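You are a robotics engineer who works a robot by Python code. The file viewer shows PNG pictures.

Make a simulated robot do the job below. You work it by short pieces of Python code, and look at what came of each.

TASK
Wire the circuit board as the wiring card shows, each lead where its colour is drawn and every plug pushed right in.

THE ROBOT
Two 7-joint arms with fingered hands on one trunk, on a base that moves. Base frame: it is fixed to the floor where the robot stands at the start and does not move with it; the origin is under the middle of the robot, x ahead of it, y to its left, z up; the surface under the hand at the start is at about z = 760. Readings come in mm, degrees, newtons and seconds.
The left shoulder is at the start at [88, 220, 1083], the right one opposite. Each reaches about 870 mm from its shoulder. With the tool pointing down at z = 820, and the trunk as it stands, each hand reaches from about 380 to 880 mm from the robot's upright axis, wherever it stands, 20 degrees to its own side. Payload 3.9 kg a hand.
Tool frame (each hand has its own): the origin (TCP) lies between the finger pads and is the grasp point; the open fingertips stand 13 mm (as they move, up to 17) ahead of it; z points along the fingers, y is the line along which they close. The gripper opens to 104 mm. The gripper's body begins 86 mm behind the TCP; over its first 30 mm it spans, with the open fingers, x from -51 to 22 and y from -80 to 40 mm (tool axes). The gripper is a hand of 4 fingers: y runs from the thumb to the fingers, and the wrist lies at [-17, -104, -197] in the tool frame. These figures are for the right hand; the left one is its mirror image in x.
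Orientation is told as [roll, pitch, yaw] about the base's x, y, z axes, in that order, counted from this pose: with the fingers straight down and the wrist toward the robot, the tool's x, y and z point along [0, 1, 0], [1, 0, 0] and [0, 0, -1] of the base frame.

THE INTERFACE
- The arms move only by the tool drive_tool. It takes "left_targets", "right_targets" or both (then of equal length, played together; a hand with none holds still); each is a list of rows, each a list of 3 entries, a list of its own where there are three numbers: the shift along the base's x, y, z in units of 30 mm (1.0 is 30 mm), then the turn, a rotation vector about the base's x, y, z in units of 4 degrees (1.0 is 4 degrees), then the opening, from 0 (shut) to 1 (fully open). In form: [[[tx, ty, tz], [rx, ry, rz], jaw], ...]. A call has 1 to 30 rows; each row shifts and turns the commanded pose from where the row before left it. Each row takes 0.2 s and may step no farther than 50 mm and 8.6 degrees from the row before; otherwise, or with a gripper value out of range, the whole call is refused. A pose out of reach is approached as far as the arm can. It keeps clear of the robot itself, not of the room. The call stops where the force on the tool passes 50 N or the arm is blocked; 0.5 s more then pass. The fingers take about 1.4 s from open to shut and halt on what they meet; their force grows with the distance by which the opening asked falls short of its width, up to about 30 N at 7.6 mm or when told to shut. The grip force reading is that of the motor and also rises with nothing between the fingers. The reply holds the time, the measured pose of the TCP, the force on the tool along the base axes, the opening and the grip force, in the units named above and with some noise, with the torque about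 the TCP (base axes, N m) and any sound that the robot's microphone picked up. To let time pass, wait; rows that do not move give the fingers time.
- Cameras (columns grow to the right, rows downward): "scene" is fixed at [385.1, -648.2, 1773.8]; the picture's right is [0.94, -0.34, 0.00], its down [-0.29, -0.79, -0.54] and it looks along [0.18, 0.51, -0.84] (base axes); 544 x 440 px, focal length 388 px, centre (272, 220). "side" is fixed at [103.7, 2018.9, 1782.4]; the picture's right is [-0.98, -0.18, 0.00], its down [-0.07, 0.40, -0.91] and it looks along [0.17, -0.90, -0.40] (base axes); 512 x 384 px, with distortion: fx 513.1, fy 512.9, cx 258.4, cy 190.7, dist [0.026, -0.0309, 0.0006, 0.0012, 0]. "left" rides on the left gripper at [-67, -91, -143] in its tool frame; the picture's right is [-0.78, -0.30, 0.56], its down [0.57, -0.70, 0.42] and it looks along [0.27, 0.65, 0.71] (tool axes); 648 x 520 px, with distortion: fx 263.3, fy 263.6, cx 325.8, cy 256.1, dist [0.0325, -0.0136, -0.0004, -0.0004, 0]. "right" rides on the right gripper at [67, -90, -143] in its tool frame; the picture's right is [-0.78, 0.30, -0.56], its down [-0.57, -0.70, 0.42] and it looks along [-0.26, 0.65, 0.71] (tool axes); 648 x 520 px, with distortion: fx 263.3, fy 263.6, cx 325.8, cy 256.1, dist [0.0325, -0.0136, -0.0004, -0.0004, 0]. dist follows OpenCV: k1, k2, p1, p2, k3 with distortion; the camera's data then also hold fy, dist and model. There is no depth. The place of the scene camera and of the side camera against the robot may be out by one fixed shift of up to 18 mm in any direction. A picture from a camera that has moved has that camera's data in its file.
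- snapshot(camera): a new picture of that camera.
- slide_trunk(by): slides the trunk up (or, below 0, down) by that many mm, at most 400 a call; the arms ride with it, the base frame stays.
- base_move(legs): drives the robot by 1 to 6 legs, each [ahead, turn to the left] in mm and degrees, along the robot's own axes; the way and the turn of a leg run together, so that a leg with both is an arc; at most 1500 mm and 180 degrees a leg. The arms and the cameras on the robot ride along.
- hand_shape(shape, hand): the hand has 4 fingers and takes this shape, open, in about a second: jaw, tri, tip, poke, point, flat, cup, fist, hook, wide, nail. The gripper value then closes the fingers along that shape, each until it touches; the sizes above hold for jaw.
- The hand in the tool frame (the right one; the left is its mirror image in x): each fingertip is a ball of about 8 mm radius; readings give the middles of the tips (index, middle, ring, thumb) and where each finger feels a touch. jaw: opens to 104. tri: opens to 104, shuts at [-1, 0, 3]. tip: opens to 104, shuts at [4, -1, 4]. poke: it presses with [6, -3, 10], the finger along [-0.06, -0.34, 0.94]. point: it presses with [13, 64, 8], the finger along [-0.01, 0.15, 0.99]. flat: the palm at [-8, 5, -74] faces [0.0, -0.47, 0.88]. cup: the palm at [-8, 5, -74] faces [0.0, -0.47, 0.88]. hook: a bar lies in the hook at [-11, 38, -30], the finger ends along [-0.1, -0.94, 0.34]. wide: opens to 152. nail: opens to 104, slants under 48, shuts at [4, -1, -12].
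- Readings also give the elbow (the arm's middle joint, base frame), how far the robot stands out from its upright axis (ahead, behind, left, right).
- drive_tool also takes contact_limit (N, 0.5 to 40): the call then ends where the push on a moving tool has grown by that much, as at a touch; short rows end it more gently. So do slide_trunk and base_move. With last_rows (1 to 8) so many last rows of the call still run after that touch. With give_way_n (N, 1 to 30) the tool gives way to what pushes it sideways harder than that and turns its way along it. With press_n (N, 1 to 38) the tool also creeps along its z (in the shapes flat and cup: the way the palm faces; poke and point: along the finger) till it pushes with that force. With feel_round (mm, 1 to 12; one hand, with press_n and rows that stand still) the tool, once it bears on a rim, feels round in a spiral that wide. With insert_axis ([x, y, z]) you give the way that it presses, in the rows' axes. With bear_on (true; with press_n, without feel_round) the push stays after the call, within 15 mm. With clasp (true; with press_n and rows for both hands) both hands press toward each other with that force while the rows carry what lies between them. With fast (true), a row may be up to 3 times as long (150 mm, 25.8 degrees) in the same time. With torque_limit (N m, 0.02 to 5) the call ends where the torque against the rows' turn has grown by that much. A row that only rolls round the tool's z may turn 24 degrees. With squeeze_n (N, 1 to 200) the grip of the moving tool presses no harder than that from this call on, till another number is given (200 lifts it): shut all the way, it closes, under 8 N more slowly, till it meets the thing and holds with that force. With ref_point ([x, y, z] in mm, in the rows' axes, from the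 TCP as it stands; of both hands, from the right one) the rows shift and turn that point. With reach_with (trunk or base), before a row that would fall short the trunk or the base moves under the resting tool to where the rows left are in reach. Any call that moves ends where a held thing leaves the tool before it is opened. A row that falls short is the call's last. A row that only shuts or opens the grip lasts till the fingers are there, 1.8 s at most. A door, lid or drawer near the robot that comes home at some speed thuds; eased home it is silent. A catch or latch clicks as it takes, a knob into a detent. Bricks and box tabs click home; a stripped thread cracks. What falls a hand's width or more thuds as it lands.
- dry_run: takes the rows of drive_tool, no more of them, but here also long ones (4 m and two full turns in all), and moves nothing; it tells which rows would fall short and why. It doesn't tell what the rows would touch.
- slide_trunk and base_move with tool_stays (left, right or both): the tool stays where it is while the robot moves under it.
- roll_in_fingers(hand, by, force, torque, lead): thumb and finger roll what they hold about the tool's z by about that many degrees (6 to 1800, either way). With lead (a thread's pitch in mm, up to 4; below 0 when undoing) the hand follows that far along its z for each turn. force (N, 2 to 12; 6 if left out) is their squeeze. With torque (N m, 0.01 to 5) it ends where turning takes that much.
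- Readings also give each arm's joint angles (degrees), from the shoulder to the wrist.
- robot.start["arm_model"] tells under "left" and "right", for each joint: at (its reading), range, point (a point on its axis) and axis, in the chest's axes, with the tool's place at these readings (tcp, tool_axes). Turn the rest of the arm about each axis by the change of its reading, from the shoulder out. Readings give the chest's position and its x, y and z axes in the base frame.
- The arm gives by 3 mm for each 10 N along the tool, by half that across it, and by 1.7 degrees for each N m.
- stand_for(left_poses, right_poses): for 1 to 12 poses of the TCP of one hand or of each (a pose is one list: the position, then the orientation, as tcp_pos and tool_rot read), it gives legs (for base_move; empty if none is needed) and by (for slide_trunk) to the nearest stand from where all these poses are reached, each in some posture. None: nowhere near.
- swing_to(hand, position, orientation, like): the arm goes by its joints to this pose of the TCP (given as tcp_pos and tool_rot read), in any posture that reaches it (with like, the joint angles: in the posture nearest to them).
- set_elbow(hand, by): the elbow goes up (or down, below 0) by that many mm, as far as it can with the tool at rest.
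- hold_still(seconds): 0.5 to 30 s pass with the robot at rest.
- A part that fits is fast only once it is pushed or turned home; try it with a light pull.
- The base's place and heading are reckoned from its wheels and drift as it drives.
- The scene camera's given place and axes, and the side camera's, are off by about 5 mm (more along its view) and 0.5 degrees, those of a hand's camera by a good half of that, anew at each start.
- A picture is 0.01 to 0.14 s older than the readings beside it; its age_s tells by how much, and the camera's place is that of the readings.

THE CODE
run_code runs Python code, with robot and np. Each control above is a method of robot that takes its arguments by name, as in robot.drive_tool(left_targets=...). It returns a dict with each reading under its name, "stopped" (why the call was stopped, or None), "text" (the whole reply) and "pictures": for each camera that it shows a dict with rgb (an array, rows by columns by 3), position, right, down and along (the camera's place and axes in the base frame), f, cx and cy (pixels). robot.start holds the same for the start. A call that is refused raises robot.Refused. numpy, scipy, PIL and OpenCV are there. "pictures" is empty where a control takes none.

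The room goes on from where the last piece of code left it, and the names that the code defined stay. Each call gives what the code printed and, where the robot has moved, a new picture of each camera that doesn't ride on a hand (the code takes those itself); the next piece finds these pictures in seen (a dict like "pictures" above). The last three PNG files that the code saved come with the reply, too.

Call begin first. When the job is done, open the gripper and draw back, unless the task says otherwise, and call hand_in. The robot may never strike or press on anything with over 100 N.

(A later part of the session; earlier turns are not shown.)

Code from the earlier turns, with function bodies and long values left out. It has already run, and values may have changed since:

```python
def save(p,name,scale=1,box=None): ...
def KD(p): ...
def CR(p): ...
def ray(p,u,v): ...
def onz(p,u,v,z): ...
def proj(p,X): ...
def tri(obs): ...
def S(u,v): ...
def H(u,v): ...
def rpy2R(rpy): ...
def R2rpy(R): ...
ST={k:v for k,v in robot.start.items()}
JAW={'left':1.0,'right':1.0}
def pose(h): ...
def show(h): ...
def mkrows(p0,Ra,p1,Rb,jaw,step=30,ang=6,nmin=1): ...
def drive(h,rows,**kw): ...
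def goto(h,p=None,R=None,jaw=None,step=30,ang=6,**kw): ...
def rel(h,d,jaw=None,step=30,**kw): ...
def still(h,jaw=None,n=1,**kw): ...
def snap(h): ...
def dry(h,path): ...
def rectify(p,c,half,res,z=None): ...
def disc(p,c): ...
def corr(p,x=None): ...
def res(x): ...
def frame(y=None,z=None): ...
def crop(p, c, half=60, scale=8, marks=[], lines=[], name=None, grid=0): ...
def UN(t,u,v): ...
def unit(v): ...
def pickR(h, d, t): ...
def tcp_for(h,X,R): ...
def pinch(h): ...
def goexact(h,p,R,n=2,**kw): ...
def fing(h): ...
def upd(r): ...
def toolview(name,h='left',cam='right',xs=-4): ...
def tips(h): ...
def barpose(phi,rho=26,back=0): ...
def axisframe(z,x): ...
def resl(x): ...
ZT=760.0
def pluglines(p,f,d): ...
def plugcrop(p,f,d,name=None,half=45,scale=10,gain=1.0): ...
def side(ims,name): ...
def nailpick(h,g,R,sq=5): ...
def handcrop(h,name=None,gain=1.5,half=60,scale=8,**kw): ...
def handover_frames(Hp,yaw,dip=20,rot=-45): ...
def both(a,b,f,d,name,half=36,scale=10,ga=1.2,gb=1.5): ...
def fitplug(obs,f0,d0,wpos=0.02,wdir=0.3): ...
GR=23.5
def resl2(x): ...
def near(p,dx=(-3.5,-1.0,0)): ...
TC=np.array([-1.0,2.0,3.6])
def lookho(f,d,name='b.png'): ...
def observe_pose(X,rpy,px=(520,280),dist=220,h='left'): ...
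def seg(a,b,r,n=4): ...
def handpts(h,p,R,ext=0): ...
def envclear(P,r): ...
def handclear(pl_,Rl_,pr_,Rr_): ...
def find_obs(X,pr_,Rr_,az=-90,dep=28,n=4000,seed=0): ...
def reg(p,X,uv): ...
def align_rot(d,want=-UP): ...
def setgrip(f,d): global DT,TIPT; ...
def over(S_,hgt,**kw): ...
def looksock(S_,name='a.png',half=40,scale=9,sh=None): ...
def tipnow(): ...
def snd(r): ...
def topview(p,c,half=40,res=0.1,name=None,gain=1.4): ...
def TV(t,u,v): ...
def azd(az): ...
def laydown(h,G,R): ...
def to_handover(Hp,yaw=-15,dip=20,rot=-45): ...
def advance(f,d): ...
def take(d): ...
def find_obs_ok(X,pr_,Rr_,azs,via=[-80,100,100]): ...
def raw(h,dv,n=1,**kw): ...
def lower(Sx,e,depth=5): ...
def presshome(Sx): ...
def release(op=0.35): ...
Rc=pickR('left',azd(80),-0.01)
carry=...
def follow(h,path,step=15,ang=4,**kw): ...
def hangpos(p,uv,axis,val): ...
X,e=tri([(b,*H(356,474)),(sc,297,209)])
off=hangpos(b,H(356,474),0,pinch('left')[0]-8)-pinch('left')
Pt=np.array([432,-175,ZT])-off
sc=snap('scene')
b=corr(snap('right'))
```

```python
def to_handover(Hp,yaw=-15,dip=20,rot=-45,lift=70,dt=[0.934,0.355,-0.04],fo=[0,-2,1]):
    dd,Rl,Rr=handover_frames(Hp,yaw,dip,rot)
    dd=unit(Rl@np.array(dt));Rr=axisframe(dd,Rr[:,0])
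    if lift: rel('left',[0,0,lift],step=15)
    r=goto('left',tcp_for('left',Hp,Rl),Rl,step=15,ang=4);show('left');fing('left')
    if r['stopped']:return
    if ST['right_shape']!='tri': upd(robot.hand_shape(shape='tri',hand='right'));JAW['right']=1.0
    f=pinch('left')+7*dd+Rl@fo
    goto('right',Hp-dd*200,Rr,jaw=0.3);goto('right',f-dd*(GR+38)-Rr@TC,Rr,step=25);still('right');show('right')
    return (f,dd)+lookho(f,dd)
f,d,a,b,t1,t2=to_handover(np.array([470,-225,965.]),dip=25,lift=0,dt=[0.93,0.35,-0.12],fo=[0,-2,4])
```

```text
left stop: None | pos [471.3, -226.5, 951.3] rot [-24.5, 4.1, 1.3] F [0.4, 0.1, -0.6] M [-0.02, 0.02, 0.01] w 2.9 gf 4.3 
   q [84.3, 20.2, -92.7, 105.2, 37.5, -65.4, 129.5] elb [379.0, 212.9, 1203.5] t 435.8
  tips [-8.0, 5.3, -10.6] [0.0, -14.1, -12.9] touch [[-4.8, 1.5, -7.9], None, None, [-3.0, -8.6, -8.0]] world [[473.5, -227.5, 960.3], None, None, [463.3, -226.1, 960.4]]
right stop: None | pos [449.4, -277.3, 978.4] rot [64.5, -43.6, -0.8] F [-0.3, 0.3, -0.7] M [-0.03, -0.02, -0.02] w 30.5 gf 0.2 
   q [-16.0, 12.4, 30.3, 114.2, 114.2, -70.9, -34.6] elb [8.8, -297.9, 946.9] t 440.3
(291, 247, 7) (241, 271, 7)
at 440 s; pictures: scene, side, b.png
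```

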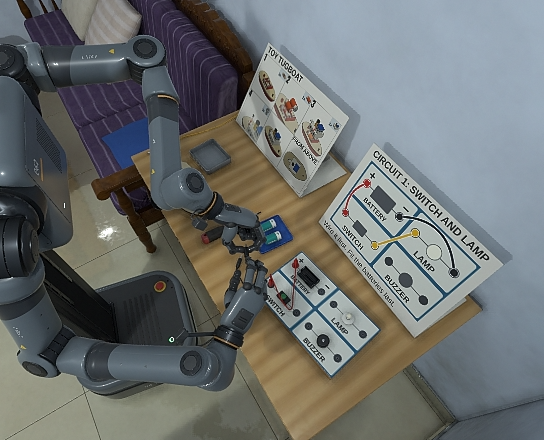

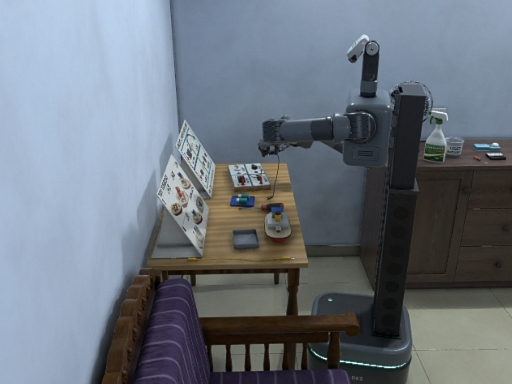

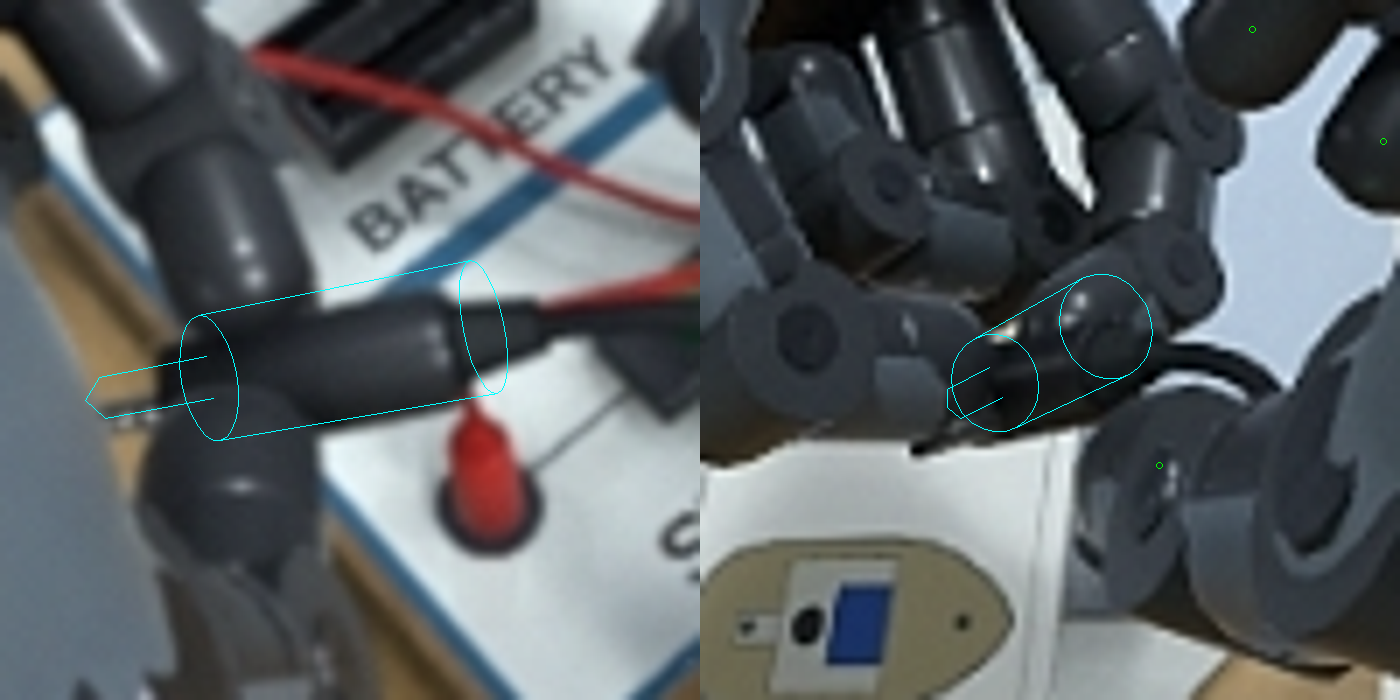

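```python
def gam(p,g=0.5):
    q=dict(p);q['rgb']=255*np.clip(np.asarray(p['rgb'])/255.*1.3,0,1)**g;return q
def showpair(a,b,t1,t2,name,f=None,d=None,half=None,g=0.55):
    ims=[]
    for p,t in((a,t1),(b,t2)):
        hf=half or 350//t[2]
        im,_=crop(gam(p,g),(t[0]+hf,t[1]+hf),hf,t[2],lines=pluglines(p,f,d) if f is not None else []);ims.append(im)
    side(ims,name)
t1b=(301,267,11);t2b=(261,291,11)
showpair(a,b,t1b,t2b,'a.png',half=32)
```

```text
at 440 s; pictures: a.png
```

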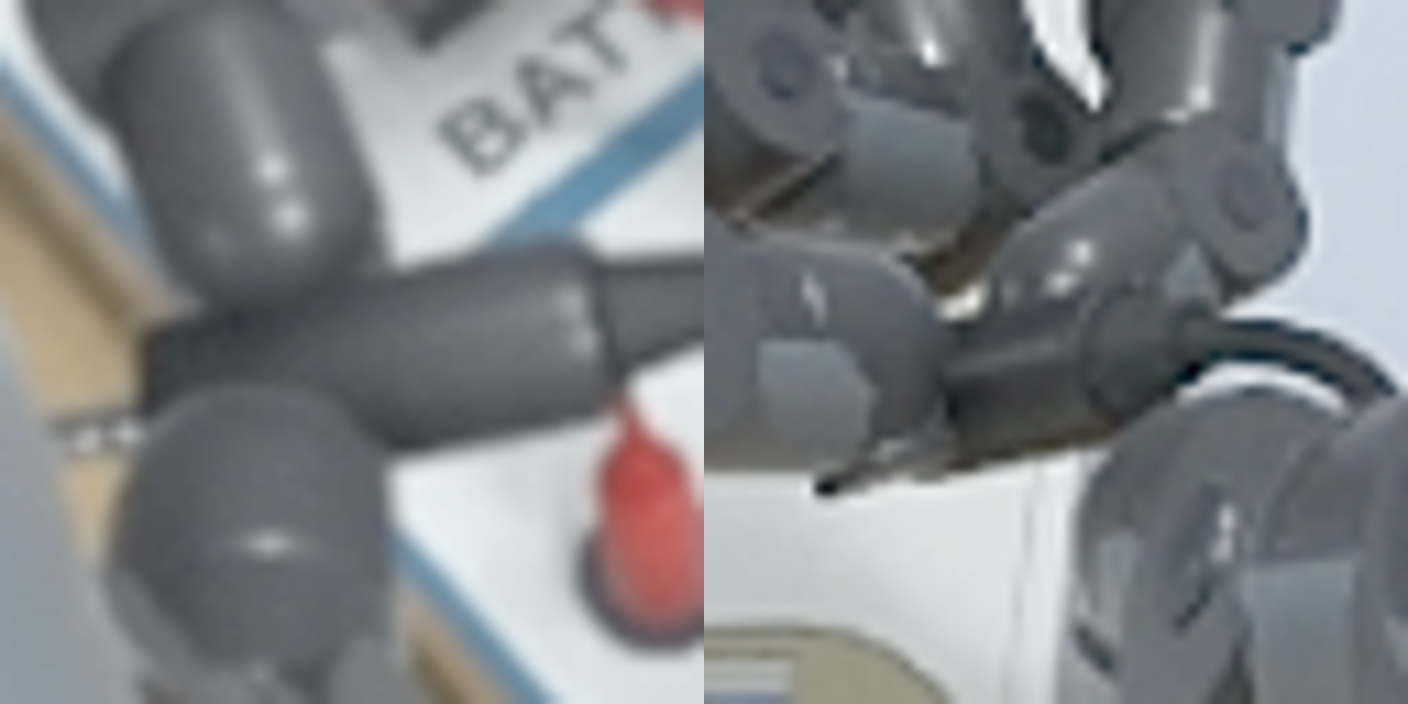

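```python
t1,t2=t1b,t2b
obs=[(a,'back',UN(t1,597,326)),(a,'front',UN(t1,175,413)),(a,'edge',UN(t1,400,268)),(a,'edge',UN(t1,400,452)),(b,'back',UN(t2,431,360)),(b,'edge',UN(t2,256,472)),(b,'edge',UN(t2,386,440)),(b,'edge',UN(t2,246,322))]
f,d=fitplug(obs,f,d,wdir=2);tp,R=pose('right');print(R.T@(f-tp),R.T@d)
showpair(a,b,t1,t2,'a.png',f,d,half=32)
a,b,t1,t2=advance(f,d);showpair(a,b,t1,t2,'b.png',f,d)
```

```text
res [ 0.7  0.4  0.3 -0.3  0.2 -0.1 -0.6 -0.7 -0.3  0.2 -0.7 -0.4 -0.7 -0.3]
[-0.69  0.08 66.6 ] [0.15 0.02 0.99]
right stop: None | pos [463.6, -243.7, 960.8] rot [74.1, -44.0, -2.2] F [-0.2, 0.5, -0.2] M [0.01, 0.05, -0.03] w 28.9 gf 0.1 
   q [-12.3, 12.8, 24.8, 105.8, 119.8, -72.0, -38.6] elb [30.0, -297.0, 945.1] t 444.0
  tips [8.8, 22.0, 4.3] [0.1, -23.3, 2.8] touch None world []
  tips [-8.0, 6.9, -10.8] [-0.7, -13.8, -12.7] touch [[-4.5, 2.4, -7.8], None, None, [-2.9, -8.4, -8.5]] world [[474.6, -226.9, 960.0], None, None, [463.7, -225.4, 960.7]]
front in tool [ 0.77  1.77 26.99]
[array([-3.81, 13.03, 17.25]), array([12.15, -2.05, 19.11])]
(287, 249, 7) (263, 257, 7)
at 444 s; pictures: scene, side, a.png, b.png
```

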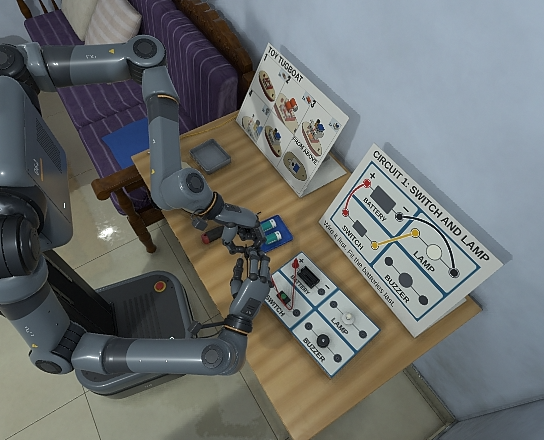

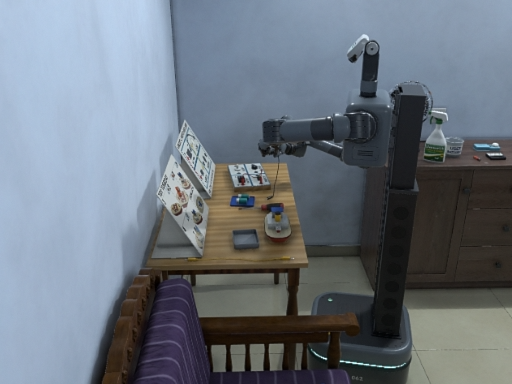

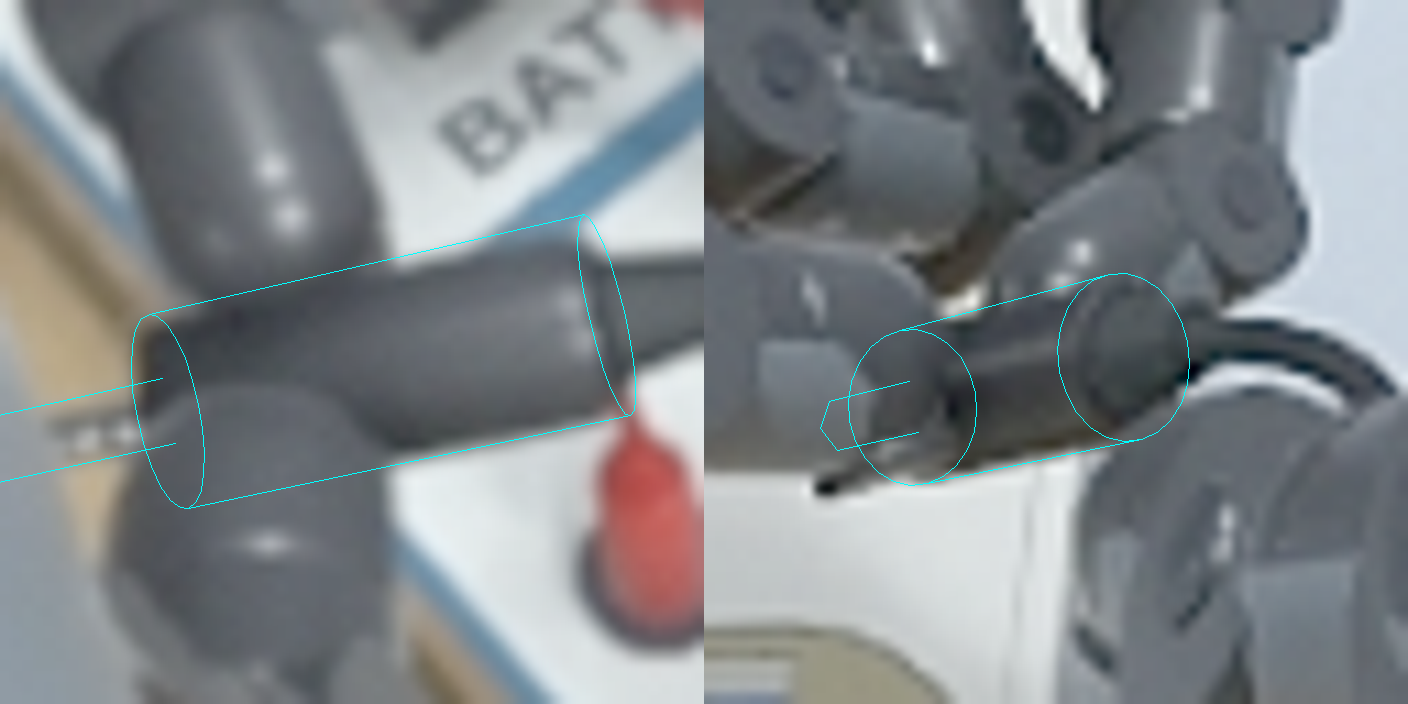

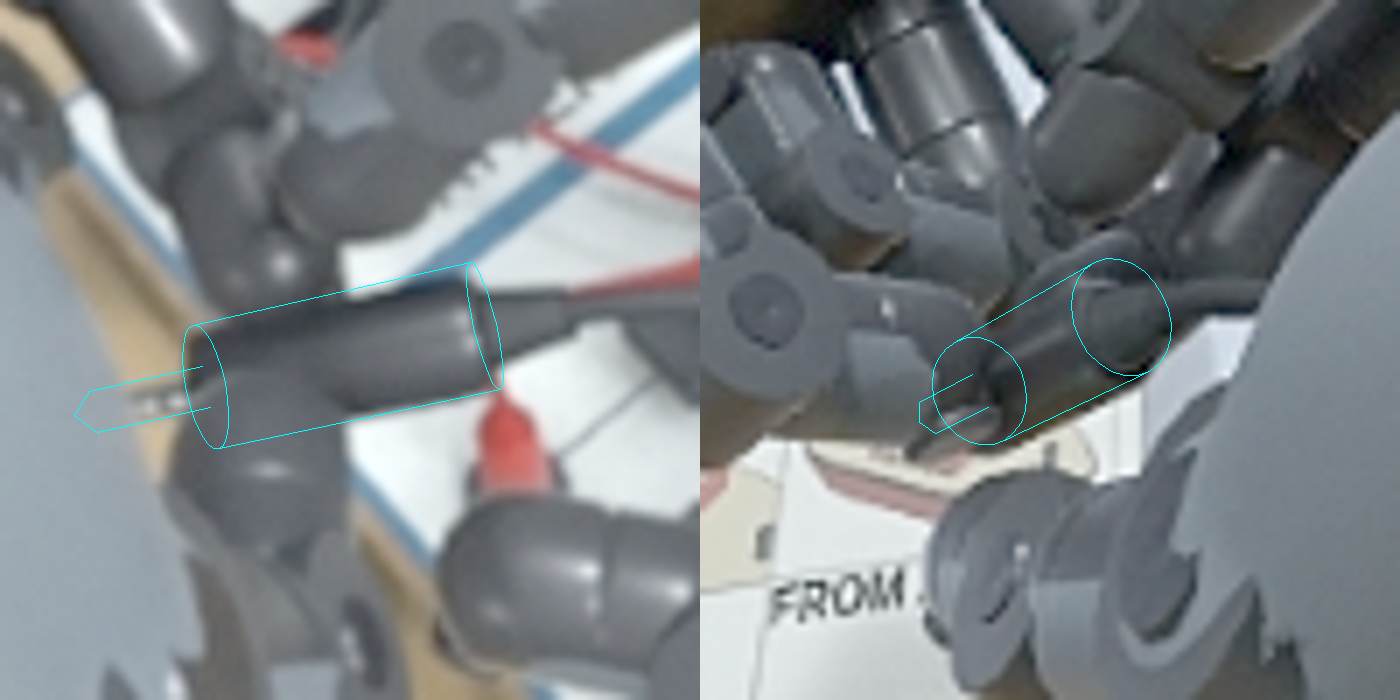

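```python
tp,R=pose('right');raw('right',R@[0,-0.7,0.5])
ok=take(d);a,b,t1,t2=lookho(f,d);showpair(a,b,t1,t2,'b.png',f,d)
```

```text
right stop: None | pos [464.4, -244.4, 961.6] rot [74.1, -44.0, -2.2] F [1.4, -1.2, 1.5] M [0.04, 0.01, -0.02] w 4.5 gf 4.6 
   q [-12.2, 12.8, 24.8, 105.6, 119.8, -72.0, -38.7] elb [29.1, -298.2, 946.9] t 447.4
[[7.5, 11.7, 3.5], [-11.3, 6.4, 3.2], [-30.5, -5.3, -61.6], [0.3, -11.9, 2.7]] [[4.6, 4.6, 4.5], None, None, [1.8, -4.9, 2.2]]
NOT three touches
(287, 249, 7) (262, 259, 7)
at 447 s; pictures: scene, side, b.png
```

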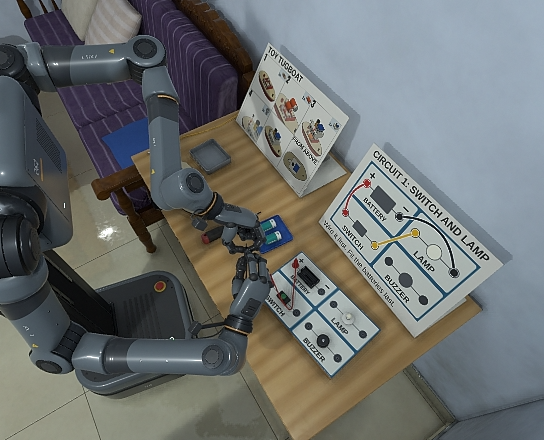

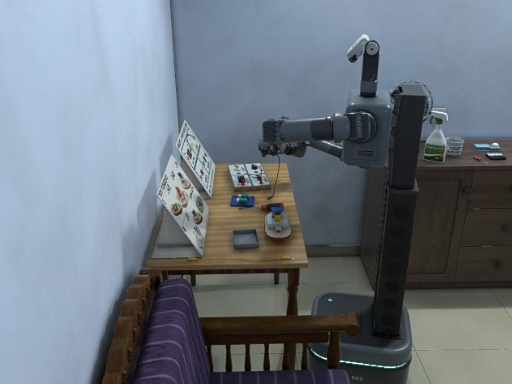

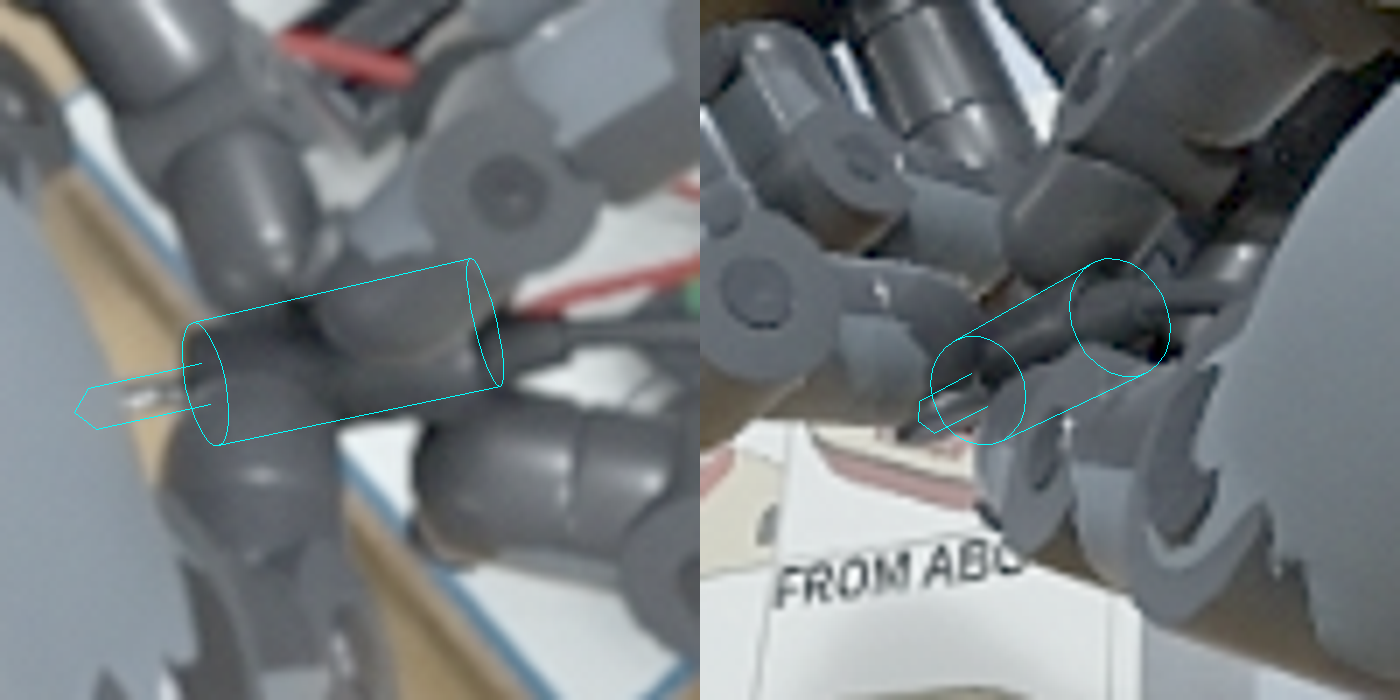

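```python
still('right',0.22,n=3);fing('left');tp,R=pose('right');raw('right',R@[4.2,0,0.3],3);still('right')
ok=take(d);a,b,t1,t2=lookho(f,d);showpair(a,b,t1,t2,'b.png',f,d)
```

```text
tips [-8.0, 6.9, -10.8] [-1.7, -14.2, -13.4] touch [[-5.7, 2.0, -8.8], None, None, [-2.8, -8.2, -7.0]] world [[474.5, -227.6, 961.6], None, None, [464.1, -225.9, 959.5]]
right stop: None | pos [461.0, -242.2, 963.7] rot [74.1, -44.0, -2.2] F [-0.5, 0.0, 1.0] M [0.01, 0.03, -0.02] w 3.1 gf 5.5 
   q [-13.0, 12.6, 24.8, 106.8, 119.8, -71.8, -38.3] elb [26.1, -296.5, 947.9] t 453.0
[[6.6, 4.7, 3.7], [-11.0, 11.3, 4.0], [-29.7, -6.3, -62.0], [0.6, -8.9, 1.7]] [[2.3, 2.4, 4.4], [-8.4, 7.1, 4.7], None, [-2.6, -2.6, 2.2]]
right stop: None | pos [461.1, -242.5, 964.0] rot [74.1, -44.0, -2.2] F [-0.5, 0.2, 0.2] M [-0.01, 0.0, 0.0] w 2.4 gf 11.3 
   q [-13.0, 12.6, 24.8, 106.8, 119.8, -71.8, -38.3] elb [26.1, -296.5, 947.9] t 458.1
[[7.3, 1.0, 2.8], [-10.5, 11.4, 2.4], [-29.5, -5.7, -64.5], [-0.4, -7.9, 2.3]] [None, [-9.1, 7.1, 2.2], None, [-1.3, -2.2, 1.9]]
(390, 241, 7) (268, 261, 7)
at 458 s; pictures: scene, side, b.png
```

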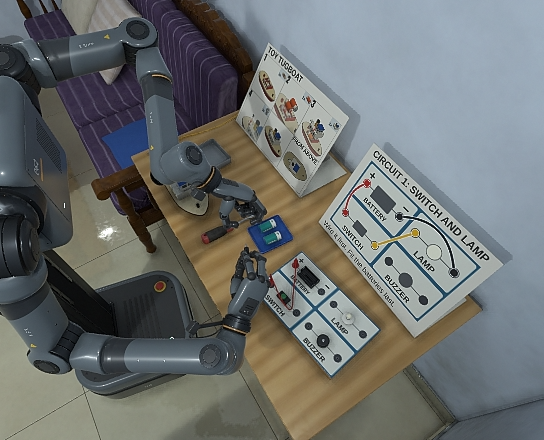

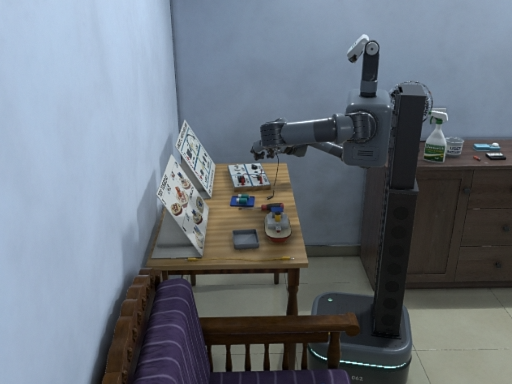

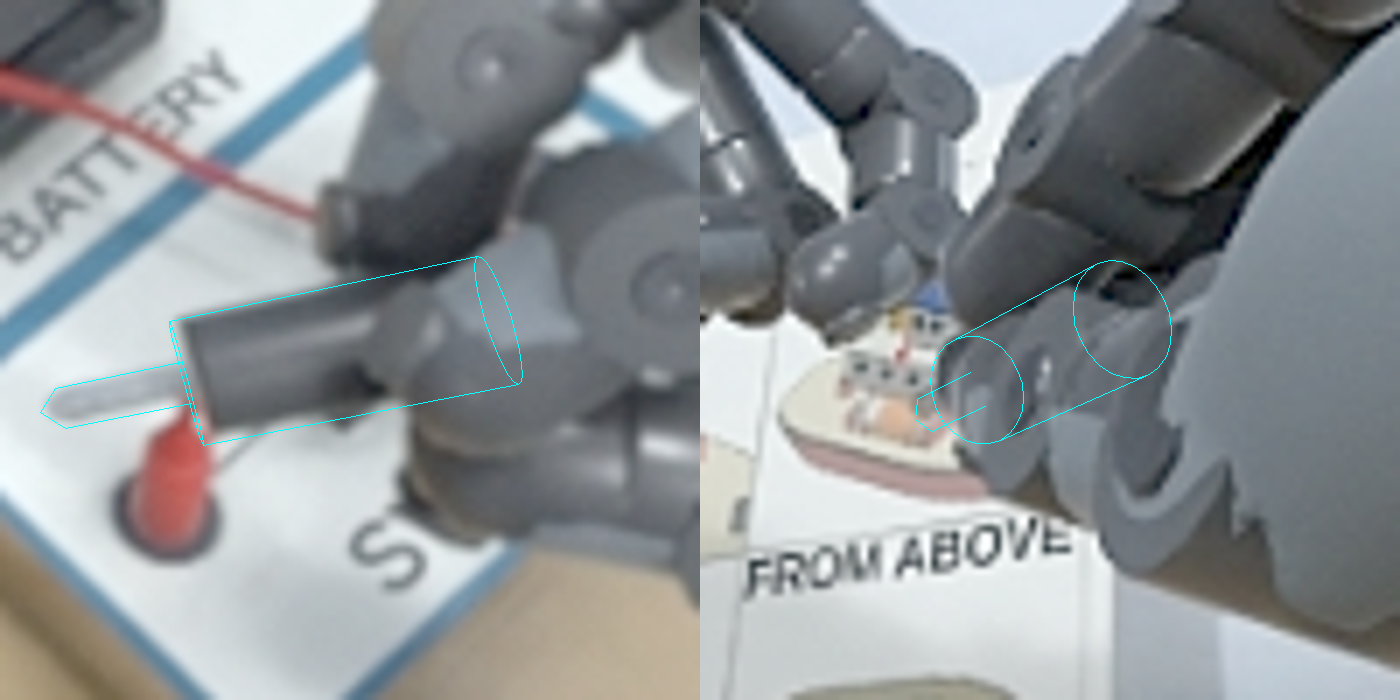

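```python
Rl=rpy2R([-24.5,4.1,1.3]);pl0=np.array([471.3,-226.5,951.3])+Rl[:,2]*3.8
goto('left',pl0+d*25,Rl,step=15);r=goto('left',pl0,Rl,step=6,contact_limit=3);show('left');fing('left');print(ST['right_fingertips'],ST['right_touch'])
a,b,t1,t2=lookho(f,d);showpair(a,b,t1,t2,'b.png',f,d)
```

```text
left stop: None | pos [471.6, -228.6, 947.9] rot [-24.5, 4.0, 1.3] F [-0.2, 2.1, -0.5] M [-0.05, 0.0, -0.01] w 26.4 gf 0.0 
   q [83.3, 19.3, -92.9, 103.9, 36.6, -65.2, 129.3] elb [378.2, 209.8, 1199.8] t 461.0
  tips [-8.7, 19.9, -11.6] [0.7, -22.1, -13.1] touch [None, None, None, [-4.3, -19.0, -5.4]] world [None, None, None, [453.2, -230.7, 955.9]]
[[7.3, 1.0, 2.8], [-10.5, 11.4, 2.4], [-29.5, -5.7, -64.5], [-0.4, -7.9, 2.3]] [None, [-9.1, 7.0, 2.6], None, [-0.7, -3.9, 3.9]]
(282, 249, 7) (266, 258, 7)
at 461 s; pictures: scene, side, b.png
```

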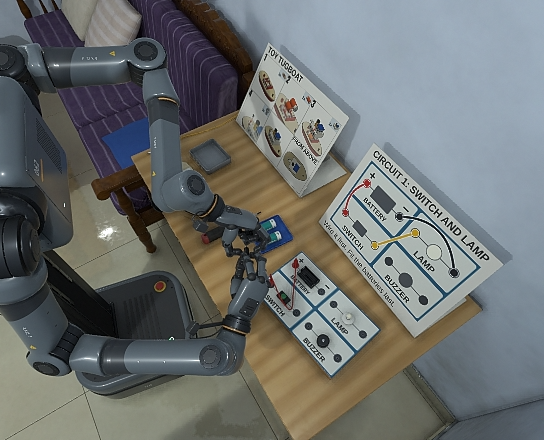

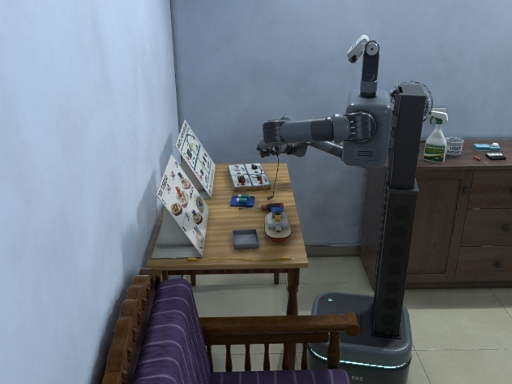

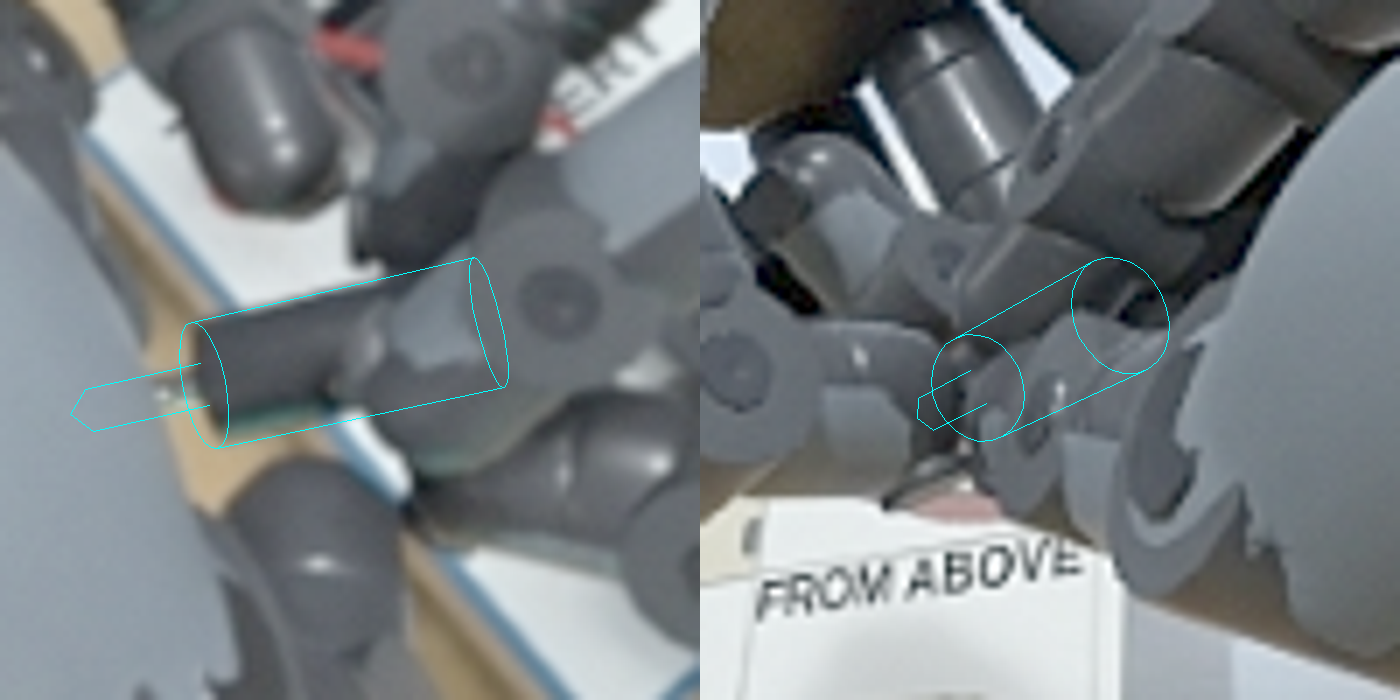

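```python
raw('left',d*1.5);still('left',0.0,n=8,squeeze_n=5);show('left');fing('left');print(ST['right_fingertips'],ST['right_touch'])
a,b,t1,t2=lookho(f,d);showpair(a,b,t1,t2,'b.png',f,d)
```

```text
left stop: None | pos [471.6, -226.7, 946.9] rot [-24.4, 4.1, 1.3] F [1.0, 1.1, -0.4] M [0.0, -0.01, 0.04] w 6.5 gf 3.2 
   q [83.2, 19.5, -92.9, 104.0, 36.6, -65.2, 129.3] elb [378.3, 212.0, 1197.7] t 464.4
  tips [-7.2, 7.8, -12.4] [-0.4, -16.5, -13.3] touch [[-8.1, 2.9, -10.0], None, None, [-1.9, -8.9, -12.8]] world [[475.5, -229.9, 959.1], None, None, [463.5, -223.3, 959.9]]
[[7.3, 1.0, 2.8], [-10.5, 11.4, 2.4], [-29.5, -5.7, -64.5], [-0.2, -8.3, 1.8]] [None, [-9.2, 8.1, 4.1], None, [-1.7, -2.8, 1.9]]
(286, 249, 7) (267, 260, 7)
at 464 s; pictures: scene, side, b.png
```

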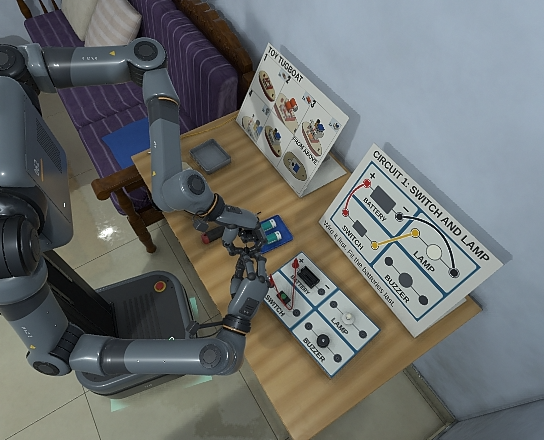

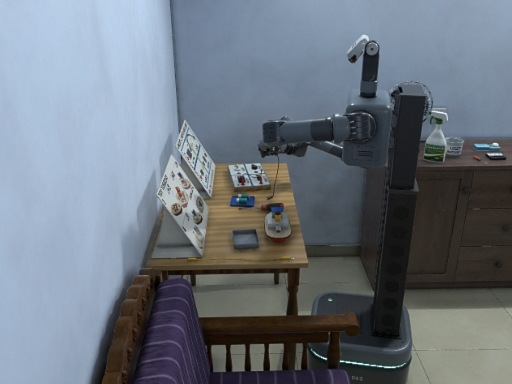

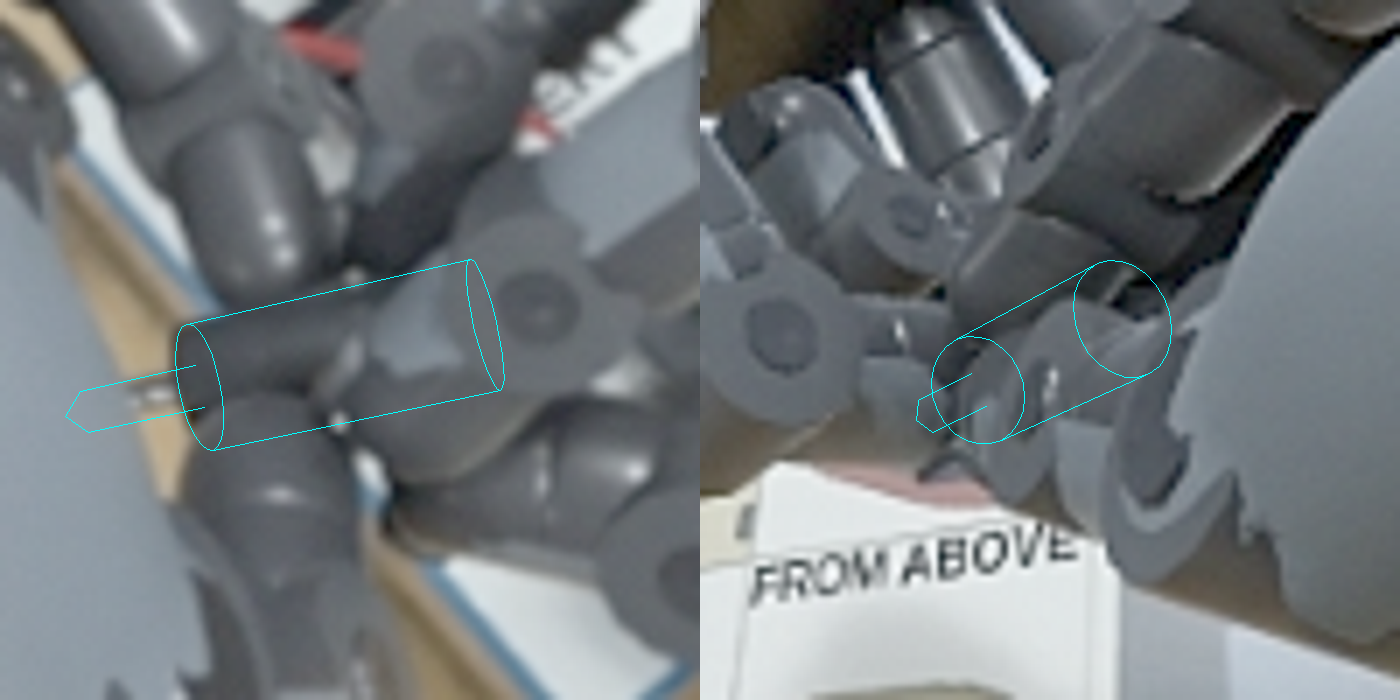

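```python
still('left',0.0,n=2);still('right',0.22,n=3);show('left');fing('left')
a,b,t1,t2=lookho(f,d);showpair(a,b,t1,t2,'b.png',f,d);tp,R=pose('right');print(R.T@(f-tp))
```

```text
left stop: None | pos [471.2, -226.7, 946.5] rot [-24.4, 4.1, 1.3] F [0.0, 1.4, -0.4] M [0.01, -0.01, -0.01] w 5.3 gf 2.8 
   q [83.2, 19.5, -93.0, 104.0, 36.5, -65.2, 129.3] elb [378.3, 212.0, 1197.7] t 466.7
  tips [-8.1, 8.0, -11.0] [-0.4, -16.5, -13.3] touch [[-7.5, 5.7, -10.1], None, None, [-2.0, -9.1, -12.2]] world [[477.8, -229.2, 958.4], None, None, [462.9, -223.7, 959.1]]
(285, 248, 7) (267, 261, 7)
[-3.62  2.54 26.07]
at 467 s; pictures: scene, side, b.png
```

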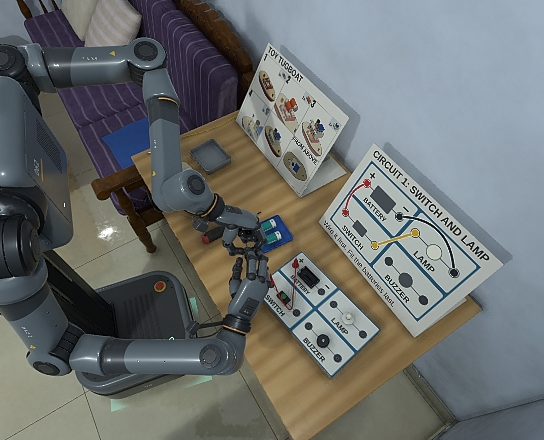

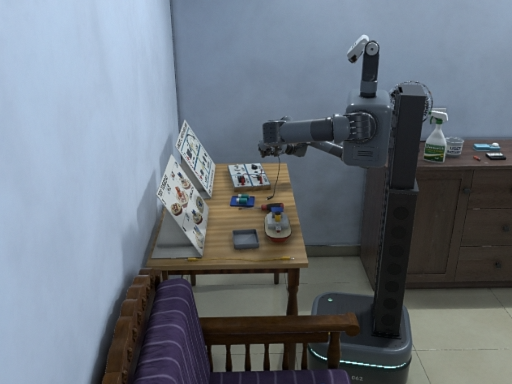

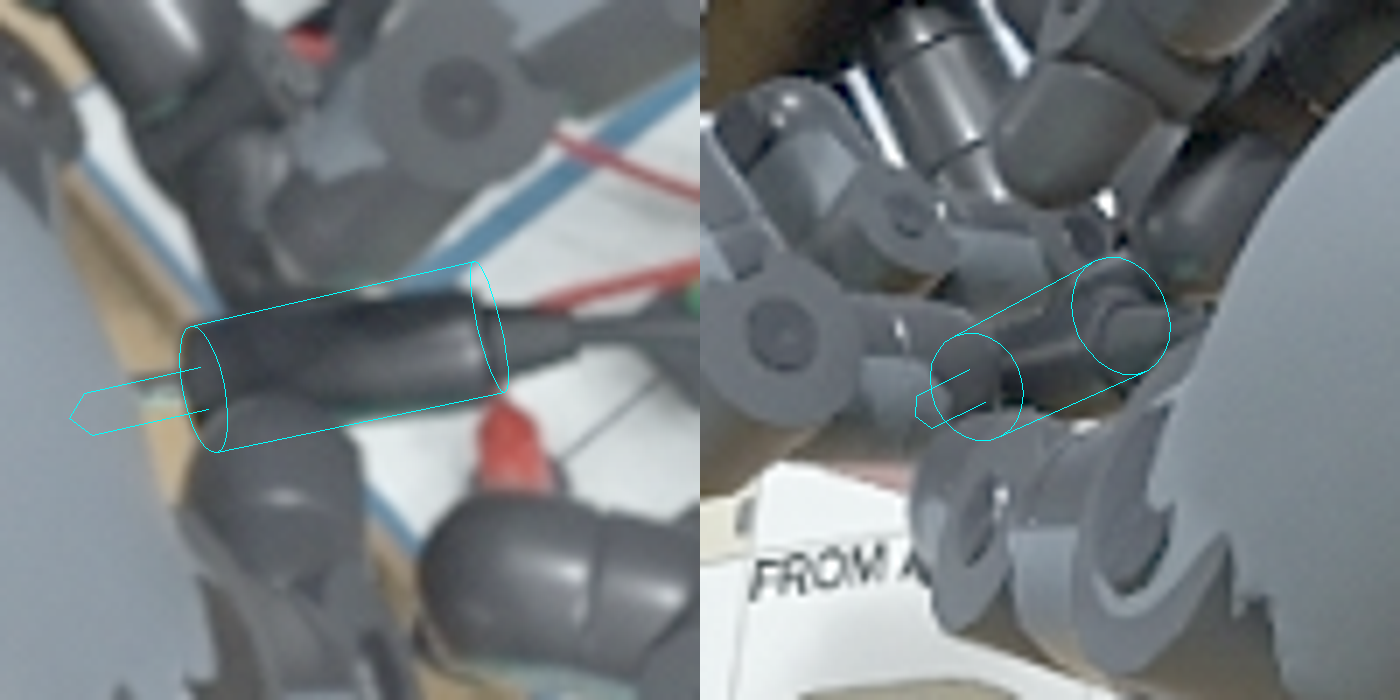

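```python
tp,R=pose('right');raw('right',R@[0,0,-22],5);still('right',0.3,n=2);show('left');fing('left')
a,b,t1,t2=lookho(f,d);t1=(t1[0]+16,t1[1]+18,11);t2=(t2[0]+16,t2[1]+18,11);print(t1,t2);showpair(a,b,t1,t2,'b.png',half=32)
```

```text
left stop: None | pos [471.4, -226.8, 946.8] rot [-24.4, 4.1, 1.3] F [0.4, 1.0, -0.4] M [0.0, -0.02, 0.0] w 5.6 gf 3.2 
   q [83.2, 19.5, -92.9, 104.0, 36.5, -65.2, 129.3] elb [378.3, 212.0, 1197.7] t 472.1
  tips [-8.7, 7.3, -10.8] [-0.4, -16.5, -13.3] touch [[-4.5, 1.7, -9.6], None, None, [-2.1, -9.4, -12.1]] world [[473.9, -226.9, 957.3], None, None, [462.8, -223.9, 959.3]]
(285, 249, 7) (253, 268, 7)
(301, 267, 11) (269, 286, 11)
at 472 s; pictures: scene, side, b.png
```

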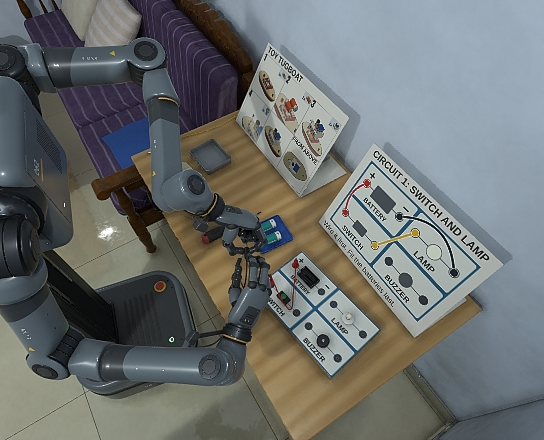

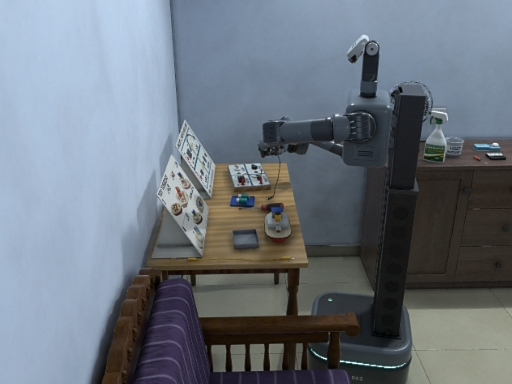

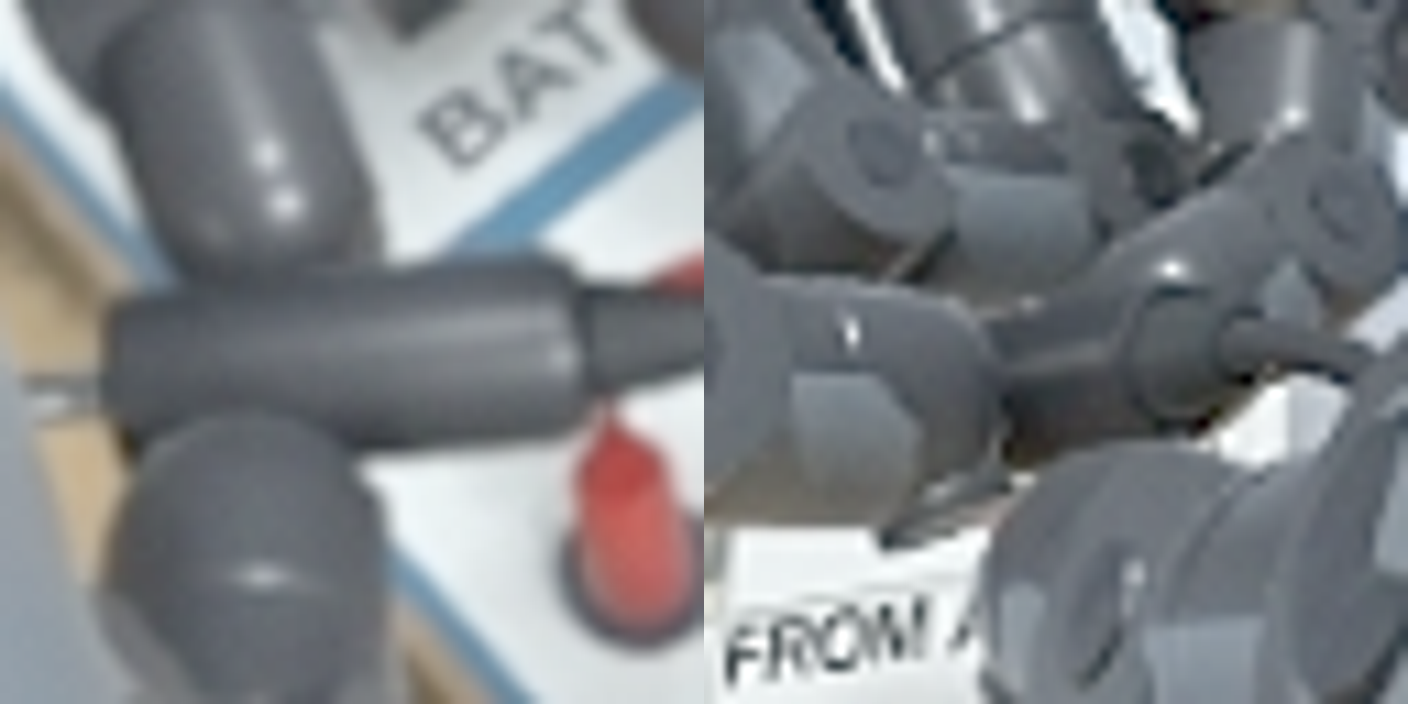

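```python
obs=[(a,'back',UN(t1,575,342)),(a,'front',UN(t1,135,385)),(a,'edge',UN(t1,400,268)),(a,'edge',UN(t1,370,452)),(b,'back',UN(t2,481,360)),(b,'edge',UN(t2,306,472)),(b,'edge',UN(t2,286,320))]
f,d=fitplug(obs,f,d,wdir=2);tp,R=pose('right');print(R.T@(f-tp),R.T@d)
TC=np.array([-1.6,1.5,3.6]);GR=24.5
a,b,t1,t2=advance(f,d);showpair(a,b,t1,t2,'b.png',f,d);showpair(a,b,t1,t2,'a.png')
```

```text
res [ 0.6  0.   0.3 -0.4  0.2 -0.2 -0.8 -0.6  0.  -0.1 -0.4 -0.5 -0.3]
[-4.61  4.16 50.51] [0.06 0.14 0.99]
right stop: None | pos [462.2, -243.4, 960.2] rot [85.0, -45.7, -13.3] F [0.5, 1.2, 0.2] M [0.03, -0.02, 0.01] w 29.2 gf 0.0 
   q [-14.2, 12.5, 22.8, 102.2, 129.6, -69.2, -45.5] elb [23.3, -298.4, 943.7] t 478.5
  tips [9.3, 22.0, 2.8] [0.3, -22.9, 2.7] touch None world []
  tips [-7.3, 6.4, -11.7] [-0.4, -16.5, -13.3] touch [[-4.8, 1.6, -10.2], None, None, [-2.1, -8.8, -12.1]] world [[474.8, -227.6, 958.7], None, None, [464.4, -224.6, 960.1]]
front in tool [-2.36  0.61 28.36]
[array([-7.91, 10.09, 18.68]), array([ 9.42, -6.46, 18.11])]
(284, 249, 7) (264, 261, 7)
at 479 s; pictures: scene, side, b.png, a.png
```

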